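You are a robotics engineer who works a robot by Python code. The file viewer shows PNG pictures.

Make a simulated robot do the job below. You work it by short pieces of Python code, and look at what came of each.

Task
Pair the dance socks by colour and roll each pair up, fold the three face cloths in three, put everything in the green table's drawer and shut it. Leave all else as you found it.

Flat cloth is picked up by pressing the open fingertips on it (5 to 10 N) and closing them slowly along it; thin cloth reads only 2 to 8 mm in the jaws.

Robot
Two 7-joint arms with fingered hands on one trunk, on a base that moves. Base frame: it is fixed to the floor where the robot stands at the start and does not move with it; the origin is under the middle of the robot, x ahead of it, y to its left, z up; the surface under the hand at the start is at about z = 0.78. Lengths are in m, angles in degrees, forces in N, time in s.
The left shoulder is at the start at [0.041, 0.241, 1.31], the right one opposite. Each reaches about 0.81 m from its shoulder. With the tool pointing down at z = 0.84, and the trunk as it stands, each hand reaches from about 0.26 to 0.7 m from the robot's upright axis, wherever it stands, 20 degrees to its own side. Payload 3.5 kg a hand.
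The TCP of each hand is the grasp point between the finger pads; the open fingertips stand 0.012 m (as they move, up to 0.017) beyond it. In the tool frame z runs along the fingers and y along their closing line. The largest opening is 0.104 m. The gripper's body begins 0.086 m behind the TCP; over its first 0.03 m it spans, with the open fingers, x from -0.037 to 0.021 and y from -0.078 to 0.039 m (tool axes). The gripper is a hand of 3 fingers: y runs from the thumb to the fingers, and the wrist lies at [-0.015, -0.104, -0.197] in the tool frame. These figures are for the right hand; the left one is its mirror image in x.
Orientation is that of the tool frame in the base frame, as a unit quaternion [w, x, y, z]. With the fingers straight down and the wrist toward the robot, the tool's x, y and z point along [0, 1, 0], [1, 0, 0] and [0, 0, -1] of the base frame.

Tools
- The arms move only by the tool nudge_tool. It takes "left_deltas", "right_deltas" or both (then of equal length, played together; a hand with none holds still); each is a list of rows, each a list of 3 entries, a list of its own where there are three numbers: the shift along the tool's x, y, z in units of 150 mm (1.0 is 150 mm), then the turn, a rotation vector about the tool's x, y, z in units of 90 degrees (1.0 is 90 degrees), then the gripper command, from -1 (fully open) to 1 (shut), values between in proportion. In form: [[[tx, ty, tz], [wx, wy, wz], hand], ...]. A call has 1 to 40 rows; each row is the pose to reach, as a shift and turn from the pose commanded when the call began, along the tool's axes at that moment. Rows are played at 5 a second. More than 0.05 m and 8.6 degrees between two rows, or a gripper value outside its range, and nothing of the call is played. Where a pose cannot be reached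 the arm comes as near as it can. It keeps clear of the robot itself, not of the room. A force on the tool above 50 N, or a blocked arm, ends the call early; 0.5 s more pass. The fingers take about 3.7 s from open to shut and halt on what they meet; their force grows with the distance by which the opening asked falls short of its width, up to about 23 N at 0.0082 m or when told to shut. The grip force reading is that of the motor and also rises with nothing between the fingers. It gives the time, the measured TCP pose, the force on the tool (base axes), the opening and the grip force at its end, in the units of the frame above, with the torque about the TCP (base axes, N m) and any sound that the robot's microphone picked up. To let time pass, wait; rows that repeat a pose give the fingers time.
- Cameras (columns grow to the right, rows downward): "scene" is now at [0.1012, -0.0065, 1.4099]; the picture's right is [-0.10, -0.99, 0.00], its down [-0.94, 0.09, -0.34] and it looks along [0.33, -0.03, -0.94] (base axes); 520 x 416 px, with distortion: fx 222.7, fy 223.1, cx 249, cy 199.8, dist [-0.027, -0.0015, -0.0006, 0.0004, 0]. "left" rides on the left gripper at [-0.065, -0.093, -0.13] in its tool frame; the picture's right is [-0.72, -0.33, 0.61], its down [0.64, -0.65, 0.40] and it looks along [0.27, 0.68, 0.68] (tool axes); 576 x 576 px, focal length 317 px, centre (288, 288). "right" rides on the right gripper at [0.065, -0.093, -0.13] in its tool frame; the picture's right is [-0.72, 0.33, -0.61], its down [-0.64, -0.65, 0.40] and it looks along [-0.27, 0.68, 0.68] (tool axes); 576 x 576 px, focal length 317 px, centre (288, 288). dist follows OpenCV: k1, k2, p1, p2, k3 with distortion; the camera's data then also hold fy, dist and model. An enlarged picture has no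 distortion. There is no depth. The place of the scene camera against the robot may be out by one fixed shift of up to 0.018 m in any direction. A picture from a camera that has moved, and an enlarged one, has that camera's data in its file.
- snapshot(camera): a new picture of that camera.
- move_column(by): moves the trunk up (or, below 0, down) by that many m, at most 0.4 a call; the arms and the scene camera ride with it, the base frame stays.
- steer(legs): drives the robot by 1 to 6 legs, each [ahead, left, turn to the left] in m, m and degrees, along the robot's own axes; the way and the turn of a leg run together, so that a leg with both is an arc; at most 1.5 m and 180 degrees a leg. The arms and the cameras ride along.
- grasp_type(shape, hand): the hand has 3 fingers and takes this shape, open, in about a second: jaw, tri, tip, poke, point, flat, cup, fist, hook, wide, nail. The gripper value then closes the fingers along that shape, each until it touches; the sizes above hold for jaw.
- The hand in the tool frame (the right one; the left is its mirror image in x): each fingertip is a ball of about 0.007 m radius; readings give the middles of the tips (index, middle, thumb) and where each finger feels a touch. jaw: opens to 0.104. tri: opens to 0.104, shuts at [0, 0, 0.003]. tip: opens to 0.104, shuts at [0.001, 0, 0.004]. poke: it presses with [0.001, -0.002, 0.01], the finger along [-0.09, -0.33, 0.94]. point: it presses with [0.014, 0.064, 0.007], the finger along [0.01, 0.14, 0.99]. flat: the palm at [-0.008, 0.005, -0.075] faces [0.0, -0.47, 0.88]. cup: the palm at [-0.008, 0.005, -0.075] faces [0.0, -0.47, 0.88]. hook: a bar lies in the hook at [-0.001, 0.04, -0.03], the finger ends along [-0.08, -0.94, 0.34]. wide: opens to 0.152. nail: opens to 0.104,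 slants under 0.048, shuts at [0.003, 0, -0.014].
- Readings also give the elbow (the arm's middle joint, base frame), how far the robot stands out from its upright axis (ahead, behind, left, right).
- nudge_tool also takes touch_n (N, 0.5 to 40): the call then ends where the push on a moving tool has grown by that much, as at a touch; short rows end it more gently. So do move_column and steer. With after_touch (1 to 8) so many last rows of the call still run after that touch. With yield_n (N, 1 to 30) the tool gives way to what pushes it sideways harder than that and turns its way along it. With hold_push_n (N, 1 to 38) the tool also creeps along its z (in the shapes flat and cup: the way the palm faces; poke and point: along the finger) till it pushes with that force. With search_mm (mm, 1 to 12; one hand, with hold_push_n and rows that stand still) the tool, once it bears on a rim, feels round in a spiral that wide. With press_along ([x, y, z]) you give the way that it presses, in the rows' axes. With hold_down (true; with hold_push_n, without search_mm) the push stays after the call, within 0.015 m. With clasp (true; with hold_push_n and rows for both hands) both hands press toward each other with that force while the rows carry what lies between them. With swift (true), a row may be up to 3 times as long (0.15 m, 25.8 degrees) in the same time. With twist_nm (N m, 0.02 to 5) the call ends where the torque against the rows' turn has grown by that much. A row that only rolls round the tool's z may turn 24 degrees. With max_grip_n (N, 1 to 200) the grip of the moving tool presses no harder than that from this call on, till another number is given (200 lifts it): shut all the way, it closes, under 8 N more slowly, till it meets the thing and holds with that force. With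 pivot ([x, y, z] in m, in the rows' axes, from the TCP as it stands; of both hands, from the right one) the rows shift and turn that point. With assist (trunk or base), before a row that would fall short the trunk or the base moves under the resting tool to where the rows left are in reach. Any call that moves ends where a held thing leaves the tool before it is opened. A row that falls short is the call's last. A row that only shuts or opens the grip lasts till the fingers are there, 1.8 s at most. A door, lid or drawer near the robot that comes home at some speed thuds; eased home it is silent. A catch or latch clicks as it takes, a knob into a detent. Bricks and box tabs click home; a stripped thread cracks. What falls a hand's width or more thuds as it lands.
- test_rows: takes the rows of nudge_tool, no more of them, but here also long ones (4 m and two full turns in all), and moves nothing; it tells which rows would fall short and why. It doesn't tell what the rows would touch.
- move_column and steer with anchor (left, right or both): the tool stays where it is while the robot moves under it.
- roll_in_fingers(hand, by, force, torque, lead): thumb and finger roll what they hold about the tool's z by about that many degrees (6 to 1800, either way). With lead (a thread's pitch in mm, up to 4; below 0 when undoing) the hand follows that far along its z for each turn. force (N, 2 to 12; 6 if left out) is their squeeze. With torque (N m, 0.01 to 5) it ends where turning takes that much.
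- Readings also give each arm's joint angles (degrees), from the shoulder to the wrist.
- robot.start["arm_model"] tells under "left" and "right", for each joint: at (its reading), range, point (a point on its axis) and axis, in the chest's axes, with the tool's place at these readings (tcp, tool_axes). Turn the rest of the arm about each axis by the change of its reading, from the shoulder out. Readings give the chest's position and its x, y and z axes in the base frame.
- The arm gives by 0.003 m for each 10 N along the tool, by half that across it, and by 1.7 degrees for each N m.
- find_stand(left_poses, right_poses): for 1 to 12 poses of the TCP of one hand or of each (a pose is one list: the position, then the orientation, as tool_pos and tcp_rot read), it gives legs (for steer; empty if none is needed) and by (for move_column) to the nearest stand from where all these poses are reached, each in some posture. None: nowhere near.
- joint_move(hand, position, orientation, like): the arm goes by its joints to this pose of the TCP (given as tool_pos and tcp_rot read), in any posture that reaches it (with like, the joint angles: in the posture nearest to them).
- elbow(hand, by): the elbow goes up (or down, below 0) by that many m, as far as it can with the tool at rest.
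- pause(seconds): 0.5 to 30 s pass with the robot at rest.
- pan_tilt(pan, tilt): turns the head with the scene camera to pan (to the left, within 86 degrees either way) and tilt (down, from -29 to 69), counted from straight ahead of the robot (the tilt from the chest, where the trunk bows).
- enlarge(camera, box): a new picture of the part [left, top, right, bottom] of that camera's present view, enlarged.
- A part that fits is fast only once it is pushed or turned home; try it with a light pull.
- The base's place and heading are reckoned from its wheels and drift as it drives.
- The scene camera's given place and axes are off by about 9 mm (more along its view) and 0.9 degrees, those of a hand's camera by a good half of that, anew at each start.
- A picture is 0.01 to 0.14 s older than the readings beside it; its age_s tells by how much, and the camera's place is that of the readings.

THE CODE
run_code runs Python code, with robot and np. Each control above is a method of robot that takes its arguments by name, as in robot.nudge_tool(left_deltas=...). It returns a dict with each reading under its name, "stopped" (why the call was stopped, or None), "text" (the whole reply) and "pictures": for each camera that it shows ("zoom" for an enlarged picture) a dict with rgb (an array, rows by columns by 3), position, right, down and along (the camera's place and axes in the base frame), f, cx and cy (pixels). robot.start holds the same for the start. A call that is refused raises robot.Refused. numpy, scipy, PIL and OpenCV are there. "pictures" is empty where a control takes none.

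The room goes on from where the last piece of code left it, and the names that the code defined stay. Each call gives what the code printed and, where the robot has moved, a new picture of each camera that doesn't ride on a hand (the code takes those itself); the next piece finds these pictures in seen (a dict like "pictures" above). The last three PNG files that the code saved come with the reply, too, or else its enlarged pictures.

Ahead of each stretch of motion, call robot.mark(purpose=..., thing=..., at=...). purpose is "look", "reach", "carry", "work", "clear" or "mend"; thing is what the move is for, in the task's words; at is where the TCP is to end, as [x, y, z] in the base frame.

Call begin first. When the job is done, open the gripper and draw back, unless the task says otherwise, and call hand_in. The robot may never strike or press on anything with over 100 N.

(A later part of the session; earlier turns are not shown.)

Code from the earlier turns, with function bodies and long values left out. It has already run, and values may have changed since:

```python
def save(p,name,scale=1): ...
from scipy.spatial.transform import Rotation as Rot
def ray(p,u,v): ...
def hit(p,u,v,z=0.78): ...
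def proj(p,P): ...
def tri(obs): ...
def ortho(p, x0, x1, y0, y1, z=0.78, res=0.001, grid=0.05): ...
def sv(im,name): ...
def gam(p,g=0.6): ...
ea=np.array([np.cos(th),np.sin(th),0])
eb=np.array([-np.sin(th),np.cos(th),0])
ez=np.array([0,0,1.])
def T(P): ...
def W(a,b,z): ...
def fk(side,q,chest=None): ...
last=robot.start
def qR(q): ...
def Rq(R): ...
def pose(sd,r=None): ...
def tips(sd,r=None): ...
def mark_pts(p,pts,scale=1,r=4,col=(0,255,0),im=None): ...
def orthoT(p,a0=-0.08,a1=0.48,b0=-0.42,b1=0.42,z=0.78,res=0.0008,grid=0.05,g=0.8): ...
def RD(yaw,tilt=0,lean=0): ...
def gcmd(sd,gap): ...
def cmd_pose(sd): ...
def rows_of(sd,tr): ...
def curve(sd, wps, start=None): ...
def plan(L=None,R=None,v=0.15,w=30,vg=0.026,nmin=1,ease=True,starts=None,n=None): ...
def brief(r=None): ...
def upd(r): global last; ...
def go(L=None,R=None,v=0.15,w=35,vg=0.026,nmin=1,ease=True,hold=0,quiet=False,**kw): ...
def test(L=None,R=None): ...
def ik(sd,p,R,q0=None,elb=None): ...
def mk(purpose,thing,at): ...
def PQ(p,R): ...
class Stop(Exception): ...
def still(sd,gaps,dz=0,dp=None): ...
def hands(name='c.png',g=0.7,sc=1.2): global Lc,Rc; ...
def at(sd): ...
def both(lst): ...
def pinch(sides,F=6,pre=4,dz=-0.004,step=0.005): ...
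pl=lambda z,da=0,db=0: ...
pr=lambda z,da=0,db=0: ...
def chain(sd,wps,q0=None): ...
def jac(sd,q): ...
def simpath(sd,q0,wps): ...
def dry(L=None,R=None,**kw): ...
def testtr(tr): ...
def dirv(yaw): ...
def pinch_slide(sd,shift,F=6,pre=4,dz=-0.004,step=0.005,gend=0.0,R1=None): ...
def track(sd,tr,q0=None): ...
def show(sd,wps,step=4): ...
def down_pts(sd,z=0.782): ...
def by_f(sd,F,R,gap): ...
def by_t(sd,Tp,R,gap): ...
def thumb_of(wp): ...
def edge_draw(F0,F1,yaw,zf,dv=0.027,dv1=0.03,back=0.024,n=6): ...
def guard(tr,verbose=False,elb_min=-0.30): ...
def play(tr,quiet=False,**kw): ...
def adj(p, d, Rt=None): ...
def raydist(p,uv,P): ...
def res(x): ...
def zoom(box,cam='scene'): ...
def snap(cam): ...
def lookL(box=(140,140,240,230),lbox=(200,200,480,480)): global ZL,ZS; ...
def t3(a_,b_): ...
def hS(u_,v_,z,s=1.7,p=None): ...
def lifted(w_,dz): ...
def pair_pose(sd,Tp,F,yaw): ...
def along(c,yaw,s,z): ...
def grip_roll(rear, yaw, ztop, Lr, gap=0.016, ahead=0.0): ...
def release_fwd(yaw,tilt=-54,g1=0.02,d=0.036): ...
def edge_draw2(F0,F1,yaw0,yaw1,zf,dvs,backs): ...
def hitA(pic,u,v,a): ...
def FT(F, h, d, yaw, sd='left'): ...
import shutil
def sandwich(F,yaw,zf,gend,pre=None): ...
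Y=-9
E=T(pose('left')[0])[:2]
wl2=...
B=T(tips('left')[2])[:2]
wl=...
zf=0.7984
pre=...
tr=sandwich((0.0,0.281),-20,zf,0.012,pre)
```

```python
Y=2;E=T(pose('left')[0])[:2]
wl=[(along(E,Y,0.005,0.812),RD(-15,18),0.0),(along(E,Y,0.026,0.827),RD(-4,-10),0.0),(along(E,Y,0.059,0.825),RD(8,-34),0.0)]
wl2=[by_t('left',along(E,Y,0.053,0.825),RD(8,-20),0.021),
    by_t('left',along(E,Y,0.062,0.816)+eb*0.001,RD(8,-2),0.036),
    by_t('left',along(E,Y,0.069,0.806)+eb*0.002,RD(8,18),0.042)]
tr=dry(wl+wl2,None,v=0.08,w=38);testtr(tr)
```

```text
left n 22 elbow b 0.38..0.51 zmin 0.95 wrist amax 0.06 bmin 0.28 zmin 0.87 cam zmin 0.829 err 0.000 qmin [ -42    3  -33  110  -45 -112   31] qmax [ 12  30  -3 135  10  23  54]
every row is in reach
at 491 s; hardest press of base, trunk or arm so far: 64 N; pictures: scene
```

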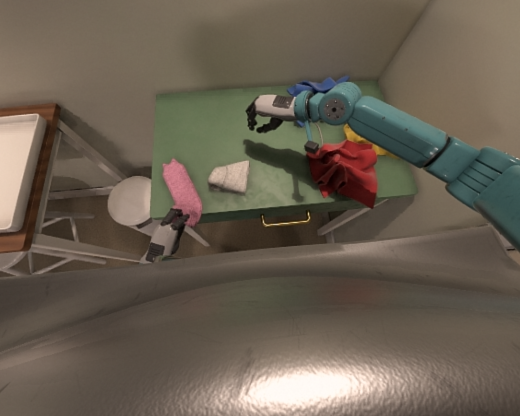

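```python
mk('work','pink socks, roll up',wl2[-1][0])
go(L=wl,v=0.08,w=38,quiet=True)
lookL((140,150,230,240),(180,180,460,460));shutil.copy('a.png','b.png')
go(L=wl2,v=0.06,w=35)
lookL((140,150,230,240),(200,200,500,500))
print([T(t).round(4) for t in tips('left')])
```

```text
t 497.0 stopped: None
  l T [0.0811 0.2904 0.8182] yaw 8 zt [ 0.31  0.04 -0.95] F [-0.7, 0.2, 3.0] gap 0.042 gf 0.1 elb [-0.29  0.46  0.97] q [-10, 21, -36, 122, -37, -63, 58]
  r T [0.2001 0.0701 0.8648] yaw 60 zt [ 0.17  0.3  -0.94] F [-0.3, 0.6, -0.4] gap 0.0038 gf 0.2 elb [-0.07 -0.27  1.05] q [41, 37, -59, 94, 69, -32, -25]
   > left joints allow a turn about the tool's z of: [320.0, -30.0]
   > hardest press of base, trunk or arm so far: 64 N
   > stops so far: 1
[array([0.1094, 0.2879, 0.823 ]), array([0.107 , 0.305 , 0.8232]), array([0.0541, 0.2866, 0.8061])]
at 497 s; hardest press of base, trunk or arm so far: 64 N; pictures: scene, b.png, c.png, a.png
```

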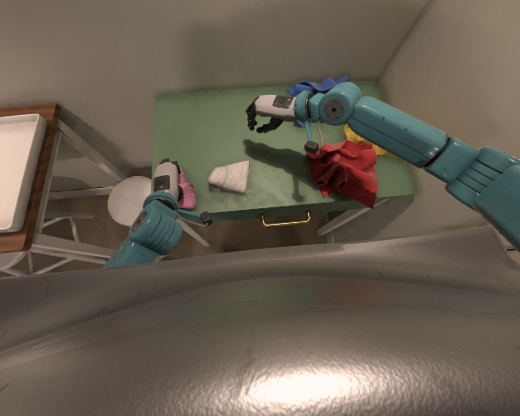

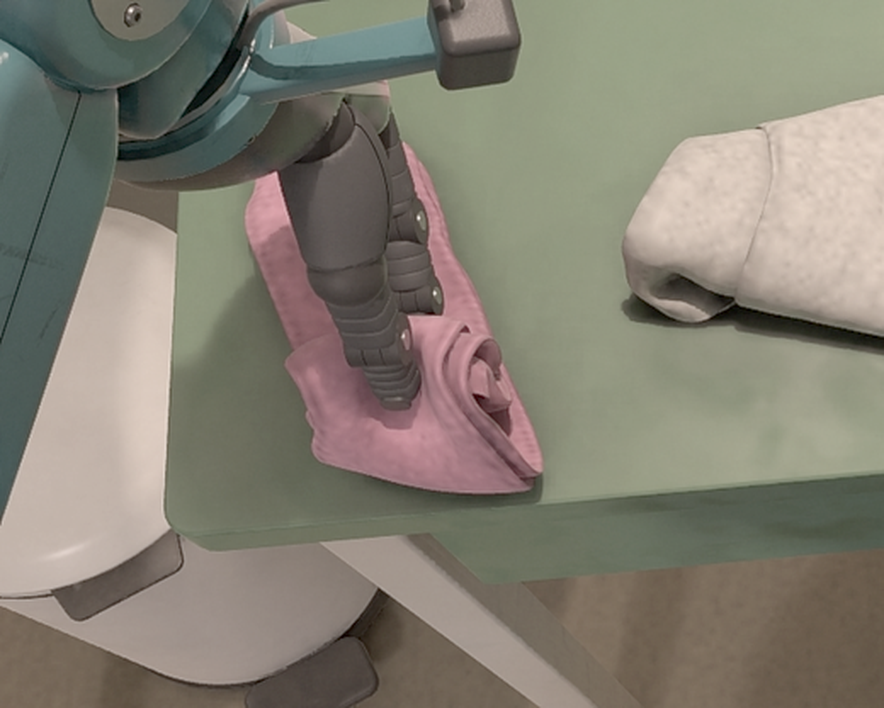

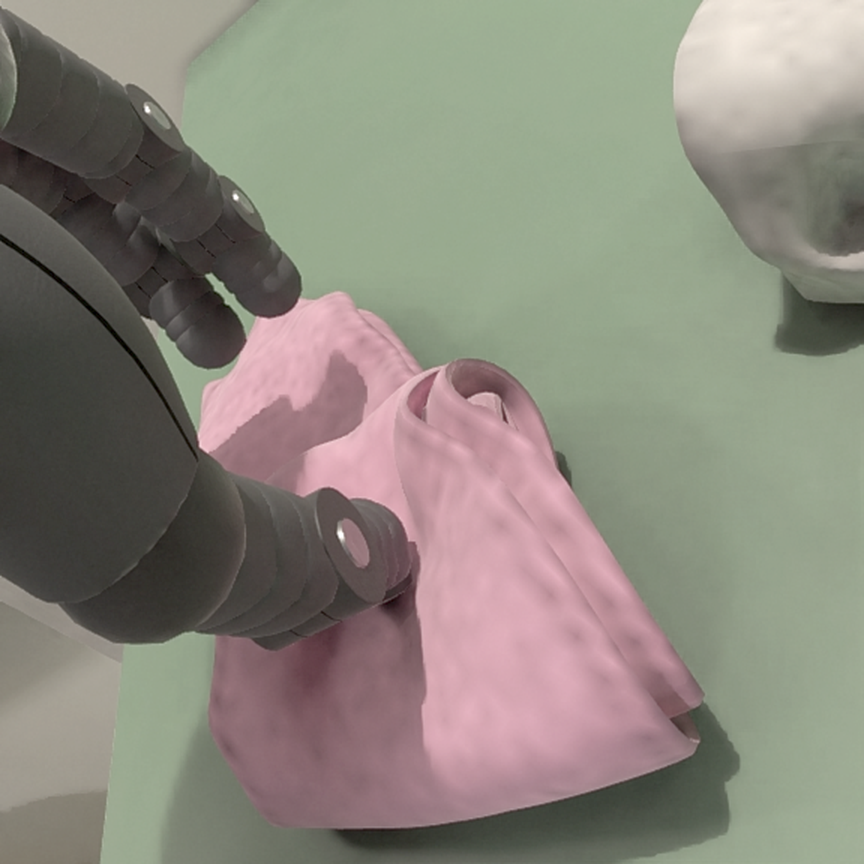

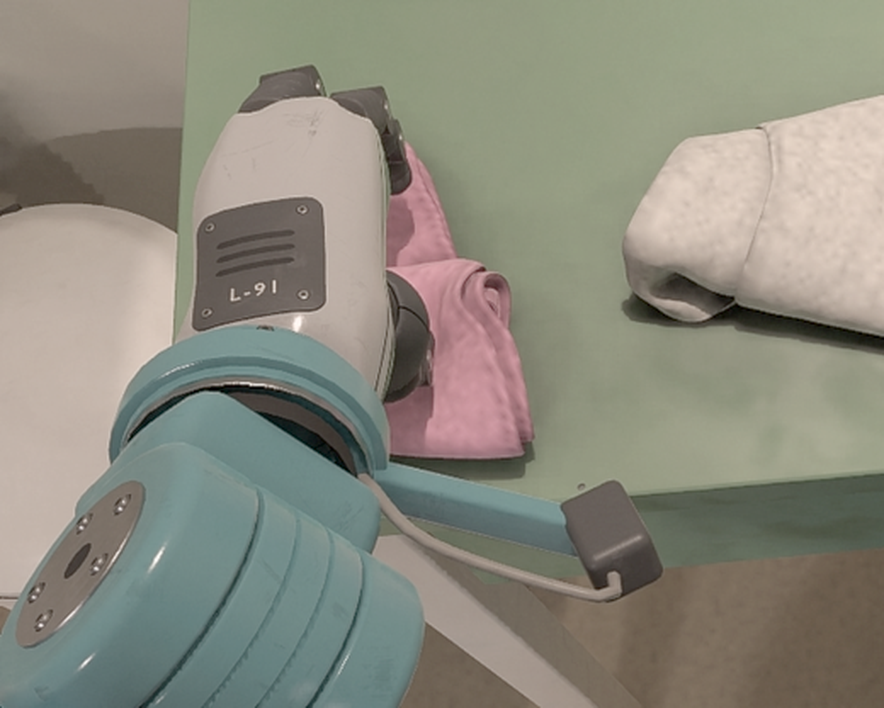

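```python
wl=[by_t('left',W(0.053,0.287,0.828),RD(6,12),0.046),
    FT(W(0.080,0.291,0.838),0.064,0.004,2),
    FT(W(0.060,0.290,0.830),0.066,0.002,0),
    FT(W(0.059,0.290,0.816),0.066,0.002,0)]
tr=plan(L=wl,v=0.08,w=35);testtr(tr)
mk('reach','pink socks, the roll',wl[-1][0])
play(tr,quiet=True)
go(L=[FT(W(0.059,0.290,0.792),0.066,-0.001,0)],v=0.02,w=10,touch_n=5,ease=False)
lookL((140,150,230,240),(180,180,460,460))
print([T(t).round(4) for t in tips('left')])
```

```text
every row is in reach
t 502.9 stopped: stopped in row 6 (left hand): the force on the tool changed by as much as was asked; the commanded pose now lies on the row's line, as far along as the tool got
  l T [0.0271 0.2882 0.8075] yaw -0 zt [ 0. -0. -1.] F [-0.2, 0.2, 5.4] gap 0.05 gf 0.1 elb [-0.29  0.49  0.97] q [-9, 26, -34, 129, -13, -74, 44]
  r T [0.1999 0.0701 0.8647] yaw 60 zt [ 0.17  0.3  -0.94] F [-0.3, 0.5, -0.5] gap 0.0038 gf 0.0 elb [-0.07 -0.27  1.05] q [41, 37, -59, 94, 69, -32, -25]
   > left joints allow a turn about the tool's z of: [300.0, -50.0]
   > hardest press of base, trunk or arm so far: 64 N
   > stops so far: 1
   > stopped in row 6 (left hand): the force on the tool changed by as much as was asked; the commanded pose now lies on the row's line, as far along as the tool got
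[array([0.0584, 0.282 , 0.8039]), array([0.0603, 0.2994, 0.803 ]), array([-0.0064,  0.2878,  0.8043])]
at 503 s; hardest press of base, trunk or arm so far: 64 N; pictures: scene, c.png, a.png
```

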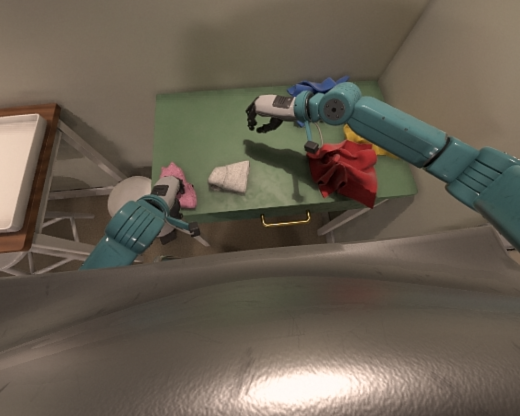

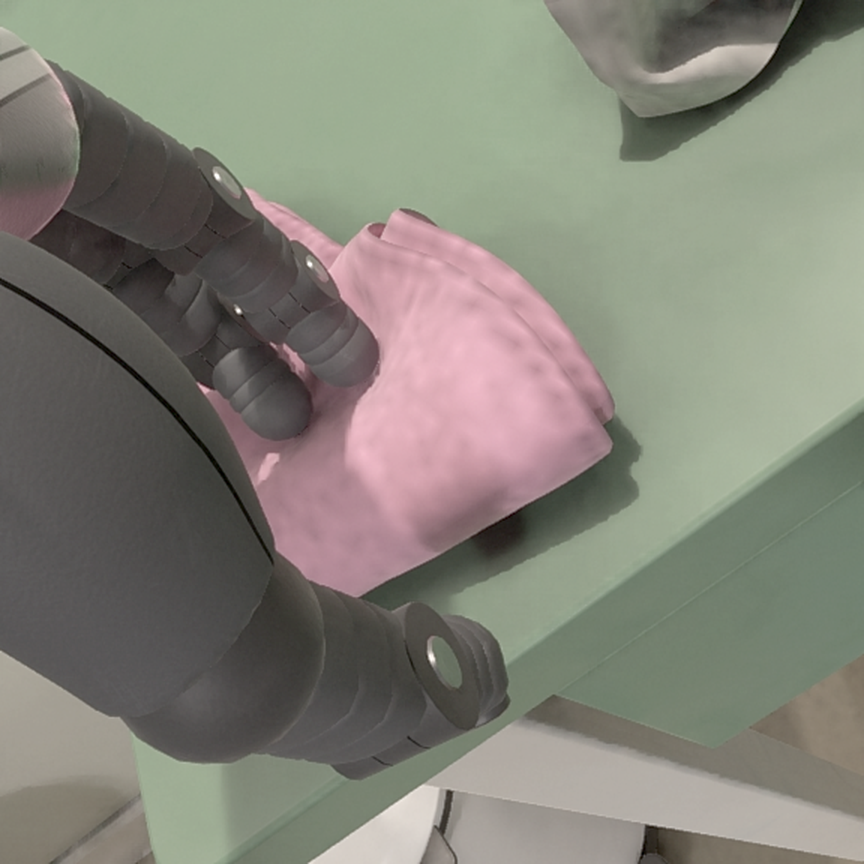

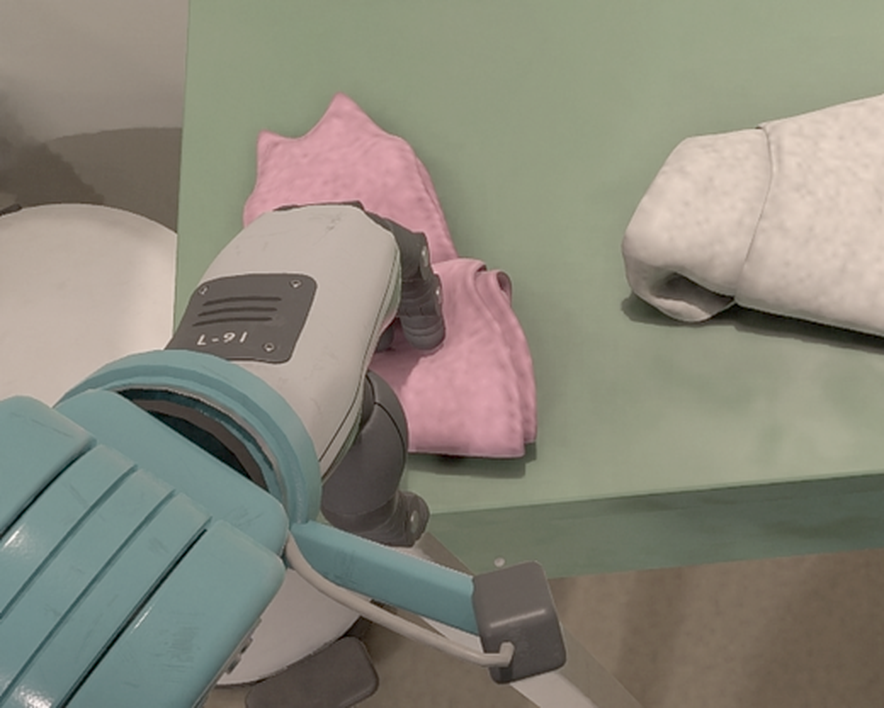

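```python
zf=0.8022
pre=[FT(W(0.054,0.289,zf),0.066,0.002,-1),FT(W(0.042,0.287,zf),0.064,0.018,-3),FT(W(0.025,0.283,zf),0.046,0.044,-6)]
tr=sandwich((0.0,0.280),-7,zf,0.016,pre);testtr(tr)
mk('work','pink socks, roll up',tr['left'][-1][0])
play(tr)
lookL((140,150,230,240),(180,180,460,460))
print([T(t).round(4) for t in tips('left')])
```

```text
every row is in reach
t 507.1 stopped: None
  l T [-0.0158  0.2797  0.797 ] yaw -7 zt [ 0.72 -0.09 -0.69] F [1.3, 1.2, 6.1] gap 0.0019 gf 14.4 elb [-0.38  0.49  1.01] q [-30, 28, -39, 106, -116, -45, 124]
  r T [0.2001 0.0701 0.8647] yaw 60 zt [ 0.17  0.3  -0.94] F [-0.4, 0.8, -0.5] gap 0.0038 gf 0.1 elb [-0.07 -0.27  1.05] q [41, 37, -59, 94, 69, -32, -25]
   > left_mean force: [1.18, 1.54, 5.14]
   > right_mean force: [-0.3, 0.65, -0.41]
   > left joints allow a turn about the tool's z of: [230.0, -50.0]
   > hardest press of base, trunk or arm so far: 64 N
   > stops so far: 1
[array([-0.0047,  0.2721,  0.7997]), array([-0.0027,  0.2896,  0.8023]), array([-0.0214,  0.2803,  0.7867])]
at 507 s; hardest press of base, trunk or arm so far: 64 N; pictures: scene, c.png, a.png
```

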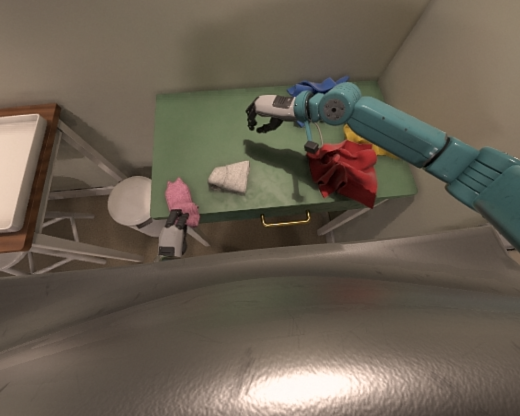

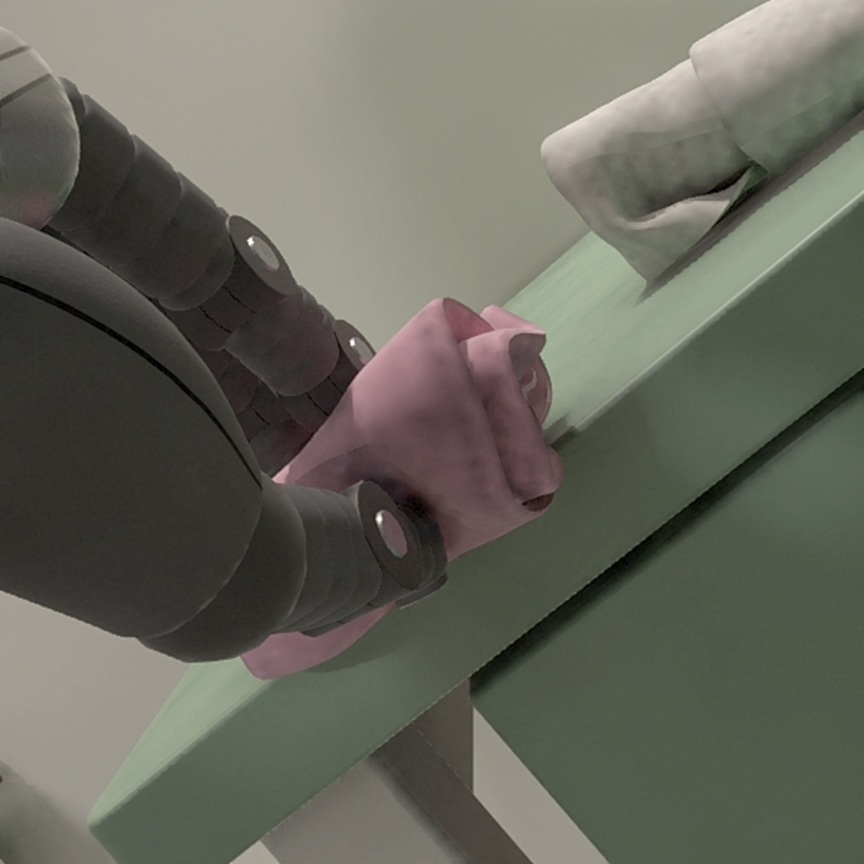

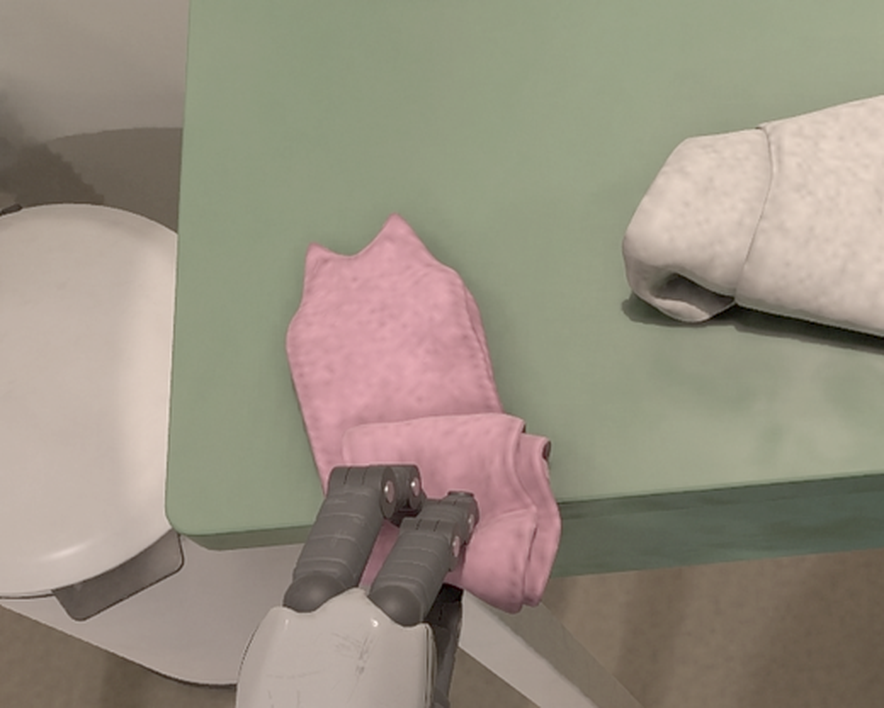

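```python
Y=12;E=T(pose('left')[0])[:2]
wl=[(along(E,Y,0.005,0.810),RD(-5,30),0.0),(along(E,Y,0.022,0.823),RD(-2,8),0.0),(along(E,Y,0.055,0.829),RD(2,-20),0.0),(along(E,Y,0.088,0.824),RD(4,-40),0.0)]
wl2=[by_t('left',along(E,Y,0.085,0.826),RD(4,-24),0.024),
    by_t('left',along(E,Y,0.093,0.818),RD(4,-4),0.040),
    by_t('left',along(E,Y,0.099,0.808),RD(4,14),0.046)]
wl3=[by_t('left',along(E,Y,0.099,0.832),RD(3,12),0.044),by_t('left',along(E,Y,0.11,0.875),RD(-2,5),0.036)]
tr=dry(wl+wl2+wl3,None,v=0.07,w=36);testtr(tr)
mk('work','pink socks, roll up',wl2[-1][0])
go(L=wl,v=0.07,w=36,quiet=True)
lookL((140,150,230,240),(180,180,460,460));shutil.copy('a.png','b.png')
go(L=wl2,v=0.06,w=35,quiet=True)
mk('clear','pink socks',wl3[-1][0])
go(L=wl3,v=0.07)
lookL((140,150,230,240),(220,220,560,560))
```

```text
left n 28 elbow b 0.41..0.49 zmin 0.96 wrist amax 0.11 bmin 0.30 zmin 0.87 cam zmin 0.830 err 0.000 qmin [ -37   10  -36  101 -111 -113   27] qmax [ 20  27 -20 134  16 -29 118]
every row is in reach
t 517.2 stopped: None
  l T [0.1172 0.302  0.879 ] yaw -2 zt [ 0.09 -0.01 -1.  ] F [-0.2, 0.4, 1.3] gap 0.0365 gf 0.1 elb [-0.21  0.49  0.97] q [7, 25, -29, 129, 0, -81, 36]
  r T [0.2002 0.0701 0.8646] yaw 60 zt [ 0.17  0.3  -0.94] F [0.5, 0.7, -1.0] gap 0.0038 gf 0.0 elb [-0.07 -0.27  1.05] q [41, 37, -59, 94, 69, -32, -25]
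   > left joints allow a turn about the tool's z of: [250.0, -60.0]
   > hardest press of base, trunk or arm so far: 64 N
   > stops so far: 1
at 517 s; hardest press of base, trunk or arm so far: 64 N; pictures: scene, b.png, c.png, a.png
```

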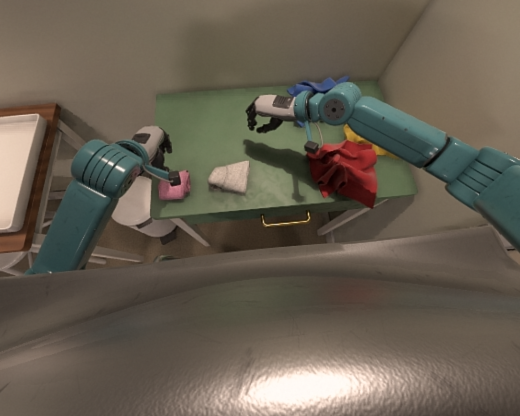

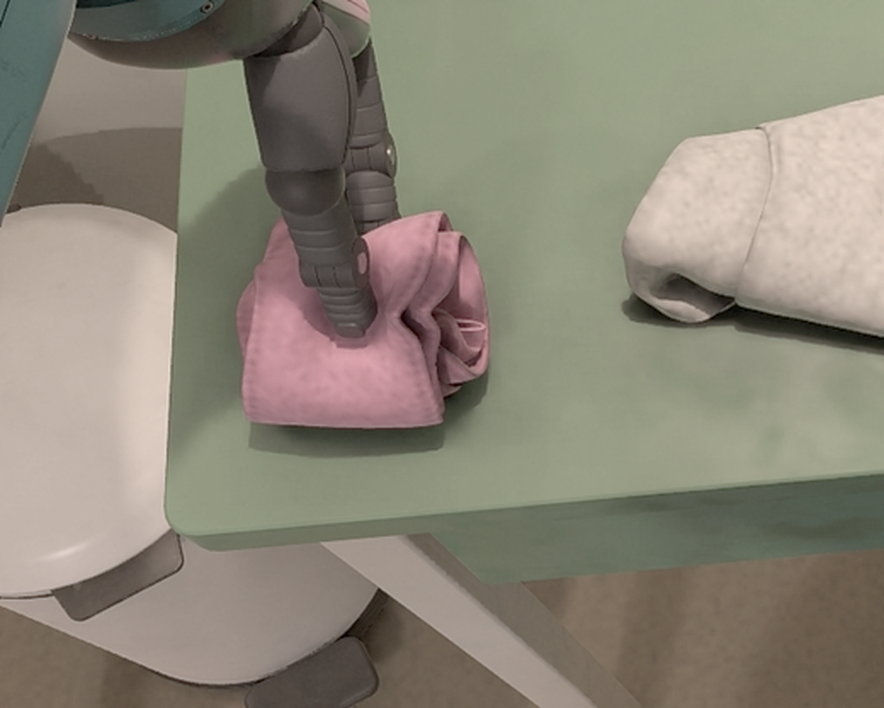

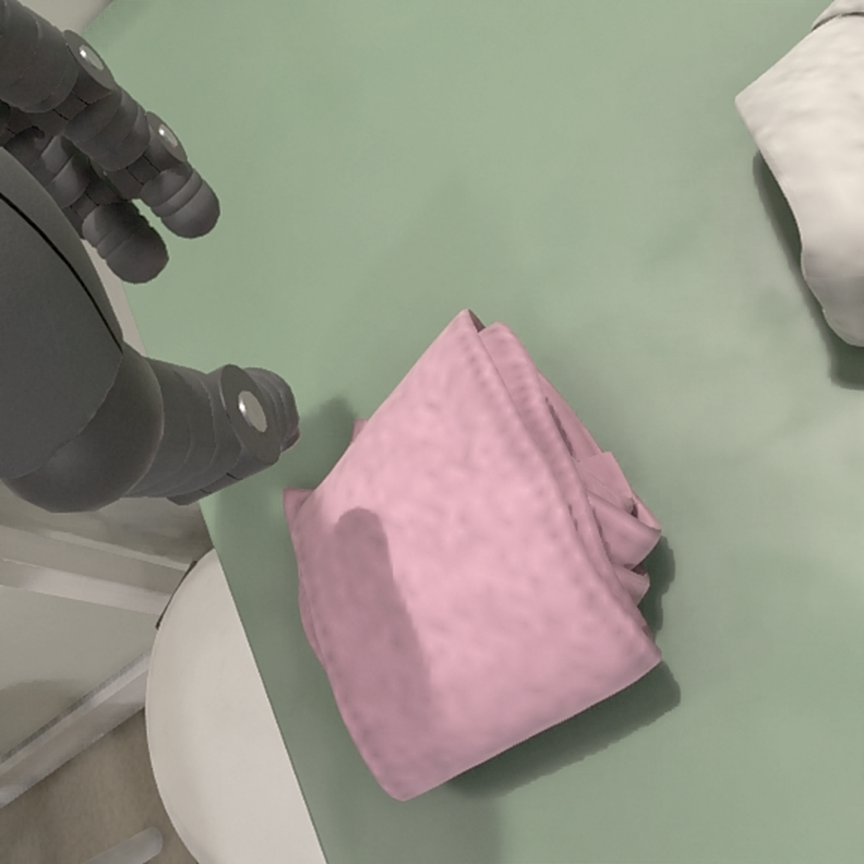

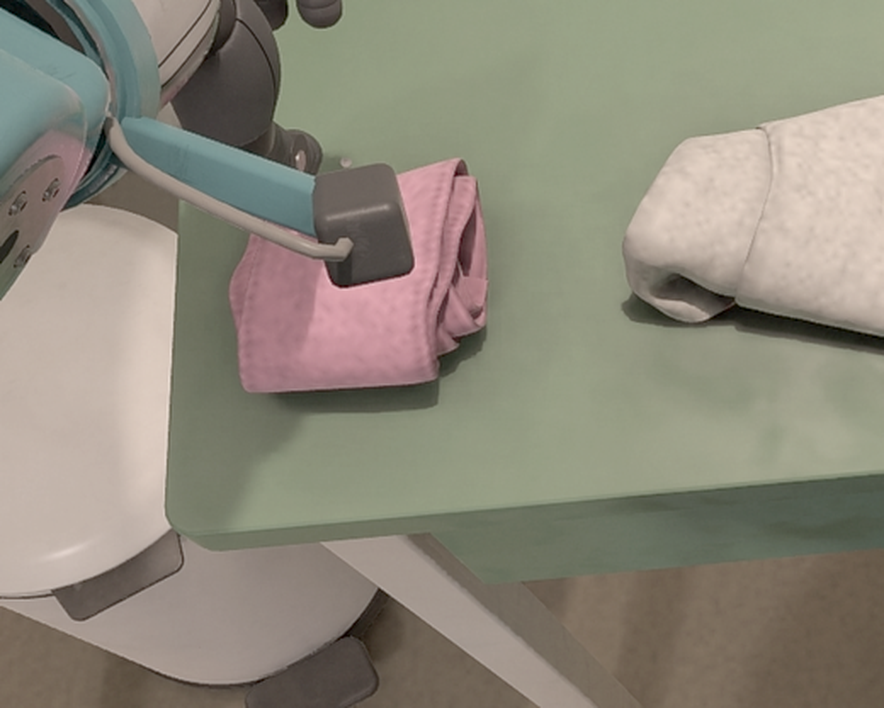

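```python
brief()
ZS=zoom([140,60,430,240])
sv(orthoT(ZS,res=0.0008),'a.png')
save(gam(ZS,0.7),'b.png',1.7)
print(ZS['rgb'].shape)
```

```text
t 517.2 stopped: None
  l T [0.1172 0.302  0.879 ] yaw -2 zt [ 0.09 -0.01 -1.  ] F [-0.2, 0.4, 1.3] gap 0.0365 gf 0.1 elb [-0.21  0.49  0.97] q [7, 25, -29, 129, 0, -81, 36]
  r T [0.2002 0.0701 0.8646] yaw 60 zt [ 0.17  0.3  -0.94] F [0.5, 0.7, -1.0] gap 0.0038 gf 0.0 elb [-0.07 -0.27  1.05] q [41, 37, -59, 94, 69, -32, -25]
   > left joints allow a turn about the tool's z of: [250.0, -60.0]
   > hardest press of base, trunk or arm so far: 64 N
   > stops so far: 1
(417, 520, 3)
at 518 s; hardest press of base, trunk or arm so far: 64 N; pictures: a.png, b.png
```

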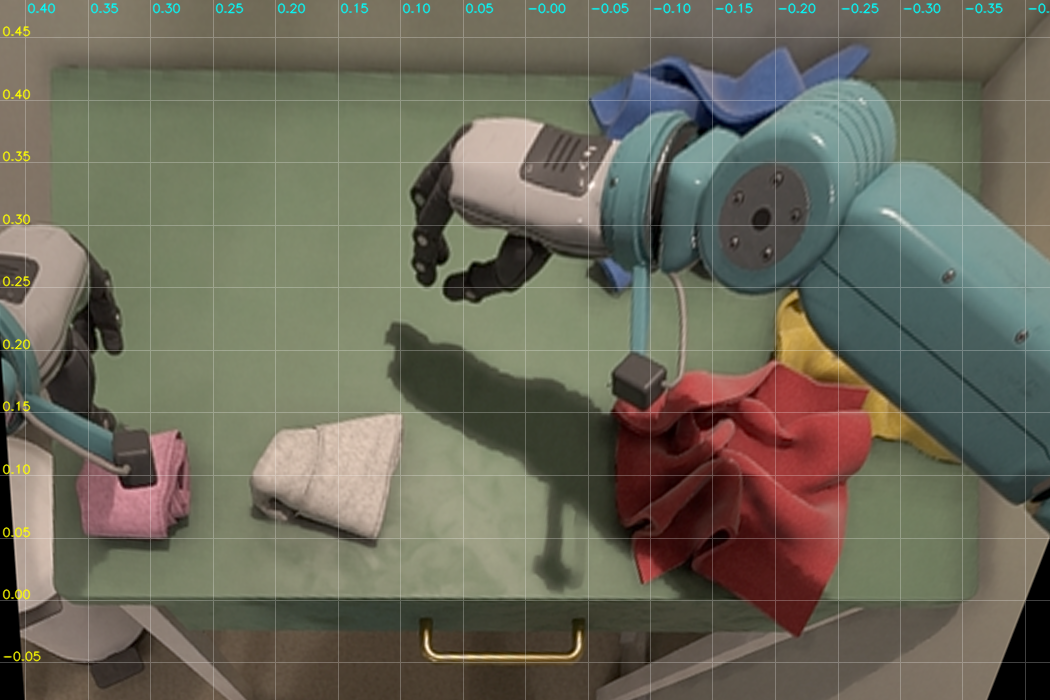

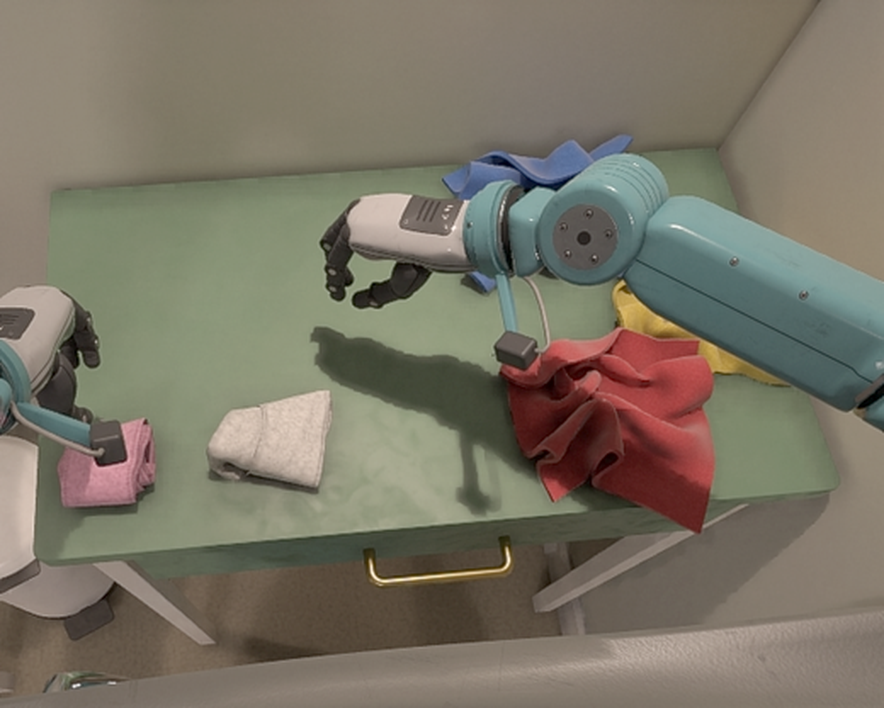

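```python
ZS=zoom([292,160,392,240])
save(gam(ZS,0.55),'a.png',2.0)
sv(orthoT(ZS,a0=-0.06,a1=0.22,b0=-0.32,b1=-0.03,z=0.787,res=0.0003,g=0.55),'b.png')
print(last['text'])
```

```text
t: 517.2
left_tool_pos: [0.4548, 0.2137, 0.879]
left_tcp_rot: [0.035, 0.779, 0.626, 0.025]
left_contact_force: [-0.2, 0.4, 1.3]
left_ft_torque: [-0.05, 0.06, -0.03]
left_finger_gap: 0.0365
left_grasp_force: 0.1
left_shape: jaw
left_fingertips: [[-0.0063, 0.0256, 0.0036], [0.0114, 0.0257, 0.0039], [-0.0006, -0.0246, 0.0026]]
left_joint angles: [6.6, 25.1, -28.6, 128.9, -0.2, -81.2, 35.7]
left_elbow: [0.168, 0.454, 0.972]
right_tool_pos: [0.495, -0.0293, 0.8646]
right_tcp_rot: [0.062, 0.338, 0.925, 0.163]
right_contact_force: [0.5, 0.7, -1.0]
right_ft_torque: [0.03, -0.02, -0.02]
right_finger_gap: 0.0038
right_grasp_force: 0.0
right_shape: jaw
right_fingertips: [[0.006, 0.0086, 0.004], [-0.0108, 0.0091, 0.0042], [-0.0002, -0.0089, 0.0033]]
right_joint angles: [41.1, 36.9, -58.9, 94.5, 69.4, -31.5, -24.9]
right_elbow: [0.165, -0.315, 1.051]
left joints allow a turn about the tool's z of: [250.0, -60.0]
trunk travel left (down, up): [-0.346, 0.408]
robot x, y, heading: [0.0231, 0.1201, -9.9]
stands out: [0.53, 0.24, 0.43, 0.48]
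chest position: [0.0559, 0.1125, 1.2519]
chest axes: [[0.9806, -0.1724, -0.0936], [0.1731, 0.9849, 0.0], [0.0922, -0.0162, 0.9956]]
head pan, tilt: [-5.8, 70.4]
hardest press of base, trunk or arm so far: 64 N
stops so far: 1
at 518 s; hardest press of base, trunk or arm so far: 64 N; pictures: a.png, b.png
```

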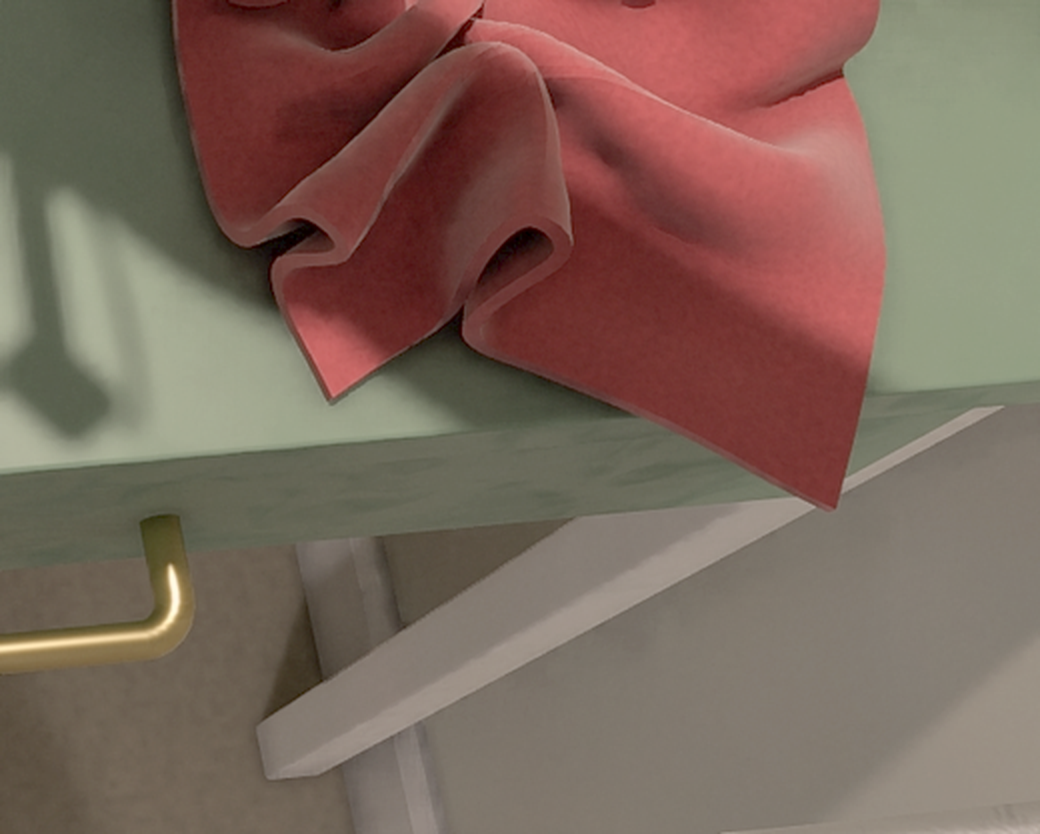

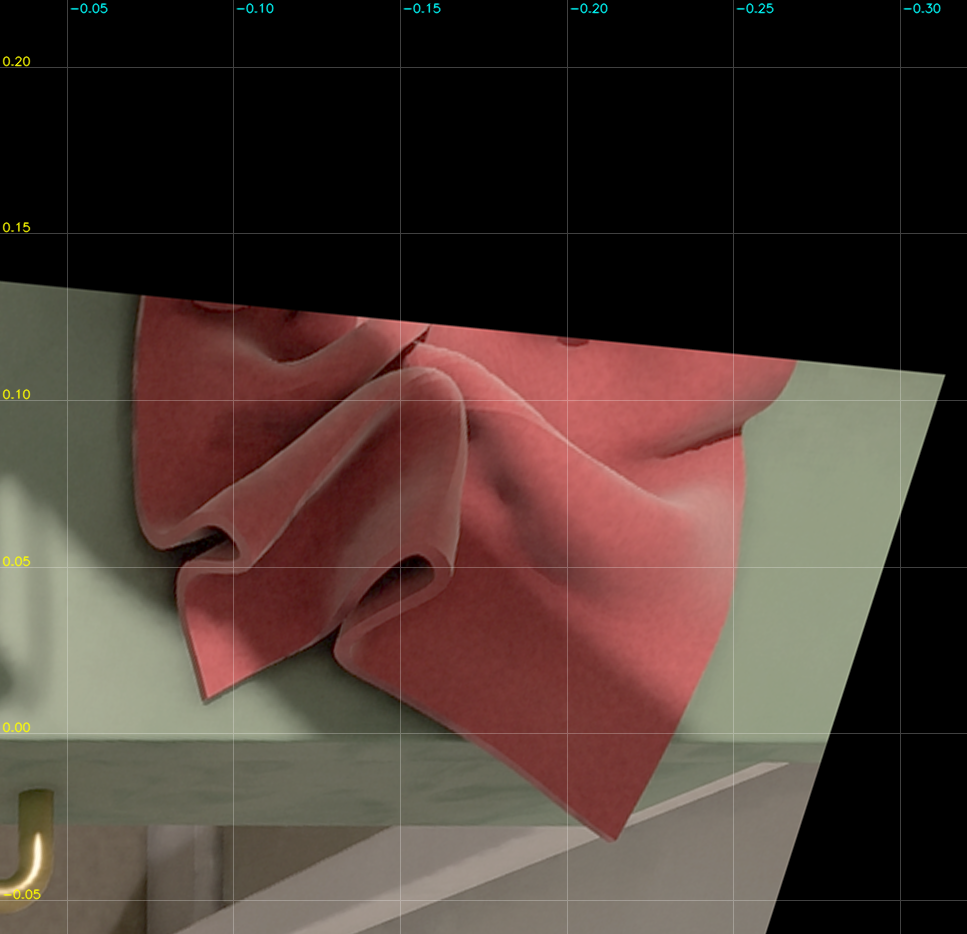

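```python
am=robot.start['arm_model']
for sd in ('left','right'):
    print(sd, am[sd] if not isinstance(am[sd],dict) else {k:(v if k!='joints' else [(j['range']) for j in v]) for k,v in am[sd].items()})
ZS=zoom([150,140,260,228])
sv(orthoT(ZS,a0=0.0,a1=0.2,b0=0.05,b1=0.39,z=0.805,res=0.00035,g=0.7),'a.png')
ZS=zoom([292,125,392,205])
save(gam(ZS,0.55),'b.png',2.0)
```

```text
left {'at': [49.76, 12.96, -53.21, 92.99, 15.31, -88.42, 52.38], 'range': [[-66.0, 170.0], [-23.0, 147.0], [-147.0, 147.0], [2.0, 144.0], [-164.0, 164.0], [-115.0, 115.0], [-172.0, 172.0]], 'point': [[0.02, 0.1735, 0.0], [0.02, 0.2405, 0.0], [0.0873, 0.2608, -0.057], [0.2594, 0.2857, -0.1801], [0.3247, 0.2205, -0.1644], [0.4164, 0.0707, -0.0937], [0.452, 0.0708, -0.1356]], 'axis': [[0.0, -1.0, 0.0], [0.646, 0.0, 0.7633], [-0.7439, -0.2242, 0.6296], [-0.4149, -0.5836, -0.698], [-0.4844, 0.7911, -0.3735], [-0.6035, -0.6113, -0.512], [-0.6464, -0.0007, 0.763]], 'slides': [False, False, False, False, False, False, False], 'tcp': [0.532, 0.0558, -0.2846], 'tool_axes': [[-0.0013, 1.0, -0.0001], [0.9984, 0.0013, 0.0571], [0.0571, -0.0001, -0.9984]]}
right {'at': [7.24, 18.97, 0.33, 93.12, 18.54, -59.96, 0.8], 'range': [[-66.0, 170.0], [-23.0, 147.0], [-147.0, 147.0], [2.0, 144.0], [-164.0, 164.0], [-115.0, 115.0], [-172.0, 172.0]], 'point': [[0.02, -0.1735, 0.0], [0.02, -0.2405, 0.0], [0.0308, -0.2699, -0.0849], [0.0844, -0.3387, -0.2793], [0.1771, -0.347, -0.29], [0.3633, -0.3446, -0.2562], [0.3989, -0.3446, -0.2981]], 'axis': [[0.0, -1.0, 0.0], [-0.992, 0.0, -0.1261], [0.1192, -0.3251, -0.9381], [-0.0466, -0.9457, 0.3218], [0.9838, 0.0123, 0.1788], [0.0108, -0.9999, 0.0095], [0.6474, -0.0003, -0.7622]], 'slides': [False, False, False, False, False, False, False], 'tcp': [0.4791, -0.3296, -0.447], 'tool_axes':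 [[-0.0001, 1.0, -0.0005], [0.9983, 0.0002, 0.0583], [0.0583, -0.0005, -0.9983]]}
at 518 s; hardest press of base, trunk or arm so far: 64 N; pictures: a.png, b.png
```

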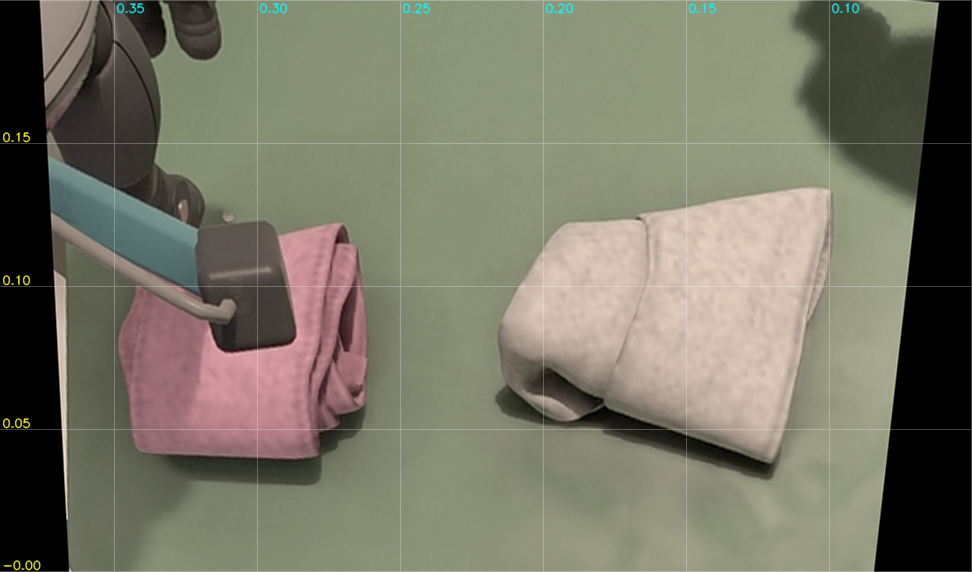

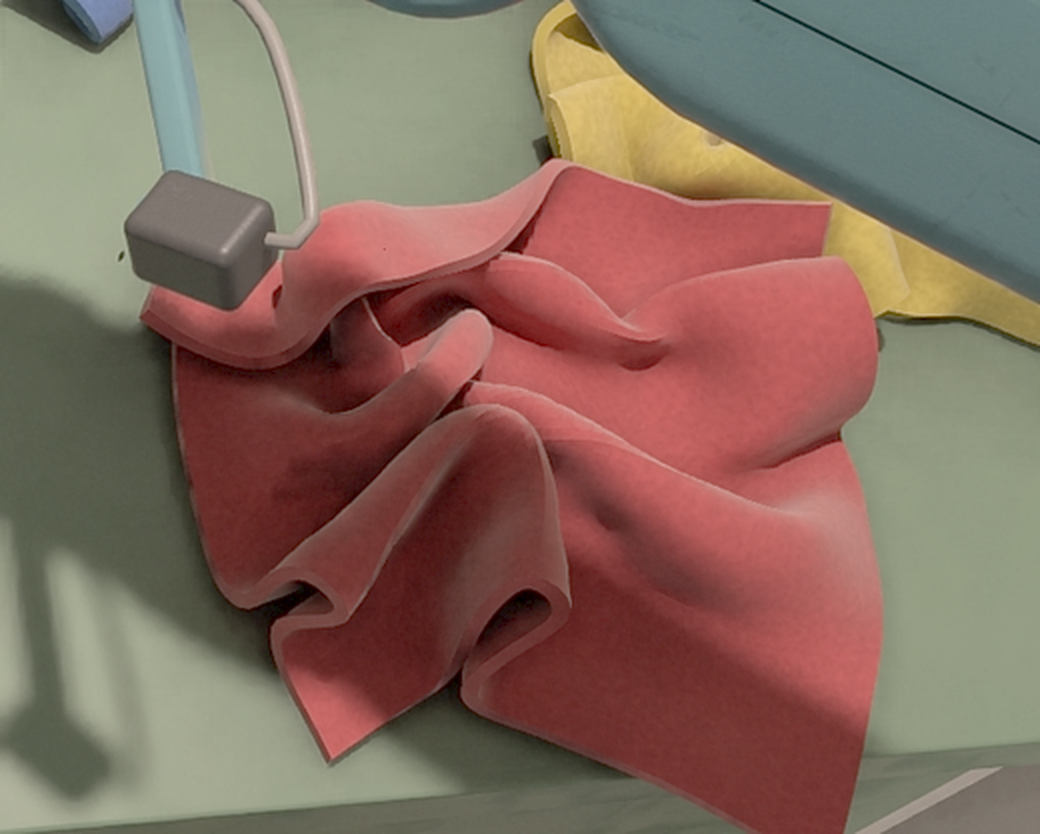

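```python
import contextlib
@contextlib.contextmanager
def shifted(da,db,dz=0):
    global last
    old=last['chest position'];last['chest position']=list(np.array(old)+da*ea+db*eb+dz*ez)
    try: yield
    finally: last['chest position']=old
def P7(p,R):
    q=Rot.from_matrix(R).as_quat();return [float(x) for x in list(p)+[q[3],q[0],q[1],q[2]]]
print(T([0.0231,0.1201,0]))
b0=-0.02;hw=0.11
def keyposes(s):
    # s=+1 left, -1 right
    b=b0+s*hw;y=-s*20
    return [(W(-0.005,-0.075 if s>0 else -0.21,0.785),RD(-s*25 if s>0 else 15,48),0.004),(W(-0.02,b,1.03),RD(y,15),0),(W(0.05,b,0.86),RD(y,10),0),(W(0.20,b,0.85),RD(y,5),0),(W(0.07,b,0.805),RD(y,30),0),(W(-0.03,b,0.80),RD(y,45),0.03),(W(-0.005,b,0.785),RD(y,48),0),(W(0.06,b,0.89),RD(y,20),0),(W(0.15,b,0.805),RD(y,0),0)]
r=robot.find_stand(left_poses=[P7(p,R) for p,R,g in keyposes(1)],right_poses=[P7(p,R) for p,R,g in keyposes(-1)])
print(r['text'][:400])
for da,db in [(-0.10,-0.06),(-0.14,-0.06),(-0.14,-0.10),(-0.18,-0.10)]:
    with shifted(da,db):
        print('shift',da,db)
        for sd,s in (('left',1),('right',-1)):
            q0=[10,15,-15,110,0,-50,20] if s>0 else [10,10,-10,100,10,-50,-10]
            out=[]
            for p,R,g in keyposes(s):
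                q,e,ang,el,wr=ik(sd,p,R,q0,elb=None if s>0 else -0.25);q0=q
                out.append('%.0f/%.0f e%.2f q2 %d q4 %d q6 %d'%(e*1000,ang,el[1],q[1],q[3],q[5]))
            print('  ',sd,out)
```

```text
[-0.29082072  0.13273971  0.        ]
legs: [[-0.225, -0.15, 0.0]]
by: -0.2
shift -0.1 -0.06
   left ['0/0 e0.18 q2 -22 q4 65 q6 22', '0/0 e0.18 q2 -22 q4 141 q6 -94', '0/0 e0.23 q2 -14 q4 110 q6 -64', '0/0 e0.23 q2 -15 q4 70 q6 -59', '0/0 e0.26 q2 -7 q4 97 q6 -22', '0/0 e0.28 q2 -4 q4 98 q6 9', '0/0 e0.28 q2 -4 q4 89 q6 15', '0/0 e0.22 q2 -16 q4 115 q6 -55', '0/0 e0.22 q2 -17 q4 74 q6 -61']
   right ['0/0 e-0.27 q2 19 q4 92 q6 25', '27/7 e-0.26 q2 17 q4 143 q6 -101', '0/0 e-0.25 q2 15 q4 120 q6 -65', '0/0 e-0.25 q2 16 q4 81 q6 -60', '0/0 e-0.25 q2 17 q4 103 q6 -22', '0/0 e-0.28 q2 22 q4 103 q6 15', '0/0 e-0.26 q2 17 q4 95 q6 21', '0/0 e-0.26 q2 17 q4 123 q6 -55', '0/0 e-0.25 q2 16 q4 85 q6 -62']
shift -0.14 -0.06
   left ['0/0 e0.18 q2 -22 q4 60 q6 21', '0/0 e0.18 q2 -22 q4 134 q6 -93', '0/0 e0.22 q2 -15 q4 103 q6 -63', '0/0 e0.23 q2 -15 q4 54 q6 -53', '0/0 e0.26 q2 -8 q4 90 q6 -23', '0/0 e0.28 q2 -4 q4 94 q6 6', '0/0 e0.28 q2 -4 q4 85 q6 13', '0/0 e0.23 q2 -14 q4 108 q6 -55', '0/0 e0.22 q2 -16 q4 60 q6 -56']
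   right ['0/0 e-0.27 q2 20 q4 88 q6 23', '5/1 e-0.26 q2 17 q4 143 q6 -97', '0/0 e-0.25 q2 16 q4 112 q6 -64', '0/0 e-0.24 q2 16 q4 67 q6 -55', '0/0 e-0.25 q2 17 q4 97 q6 -23', '0/0 e-0.29 q2 23 q4 100 q6 12', '0/0 e-0.26 q2 18 q4 90 q6 18', '0/0 e-0.26 q2 17 q4 116 q6 -55', '0/0 e-0.25 q2 16 q4 73 q6 -57']
shift -0.14 -0.1
   left ['0/0 e0.16 q2 -19 q4 69 q6 17', '0/0 e0.14 q2 -22 q4 139 q6 -96', '0/0 e0.18 q2 -15 q4 107 q6 -65', '0/0 e0.20 q2 -13 q4 60 q6 -56', '0/0 e0.24 q2 -4 q4 93 q6 -24', '0/0 e0.28 q2 2 q4 97 q6 6', '0/0 e0.28 q2 3 q4 88 q6 13', '0/0 e0.23 q2 -6 q4 111 q6 -57', '0/0 e0.22 q2 -9 q4 65 q6 -58']
   right ['0/0 e-0.28 q2 13 q4 90 q6 21', '6/1 e-0.26 q2 9 q4 143 q6 -100', '0/0 e-0.25 q2 8 q4 112 q6 -66', '0/0 e-0.25 q2 9 q4 67 q6 -57', '0/0 e-0.25 q2 9 q4 97 q6 -25', '0/0 e-0.29 q2 17 q4 101 q6 9', '0/0 e-0.27 q2 11 q4 91 q6 17', '0/0 e-0.26 q2 9 q4 116 q6 -57', '0/0 e-0.25 q2 9 q4 73 q6 -59']
shift -0.18 -0.1
   left ['0/0 e0.16 q2 -20 q4 62 q6 17', '0/0 e0.15 q2 -22 q4 131 q6 -94', '0/0 e0.18 q2 -16 q4 98 q6 -63', '0/0 e0.20 q2 -13 q4 38 q6 -46', '0/0 e0.24 q2 -4 q4 85 q6 -23', '0/0 e0.27 q2 2 q4 93 q6 4', '0/0 e0.28 q2 3 q4 82 q6 12', '0/0 e0.24 q2 -4 q4 103 q6 -56', '0/0 e0.22 q2 -9 q4 48 q6 -51']
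   right ['0/0 e-0.28 q2 14 q4 85 q6 19', '0/0 e-0.25 q2 9 q4 137 q6 -97', '0/0 e-0.25 q2 8 q4 103 q6 -64', '0/0 e-0.24 q2 8 q4 49 q6 -49', '0/0 e-0.25 q2 9 q4 89 q6 -24', '0/0 e-0.30 q2 18 q4 96 q6 7', '0/0 e-0.27 q2 12 q4 86 q6 15', '0/0 e-0.26 q2 9 q4 108 q6 -56', '0/0 e-0.24 q2 9 q4 58 q6 -53']
at 518 s; hardest press of base, trunk or arm so far: 64 N; pictures: scene
```

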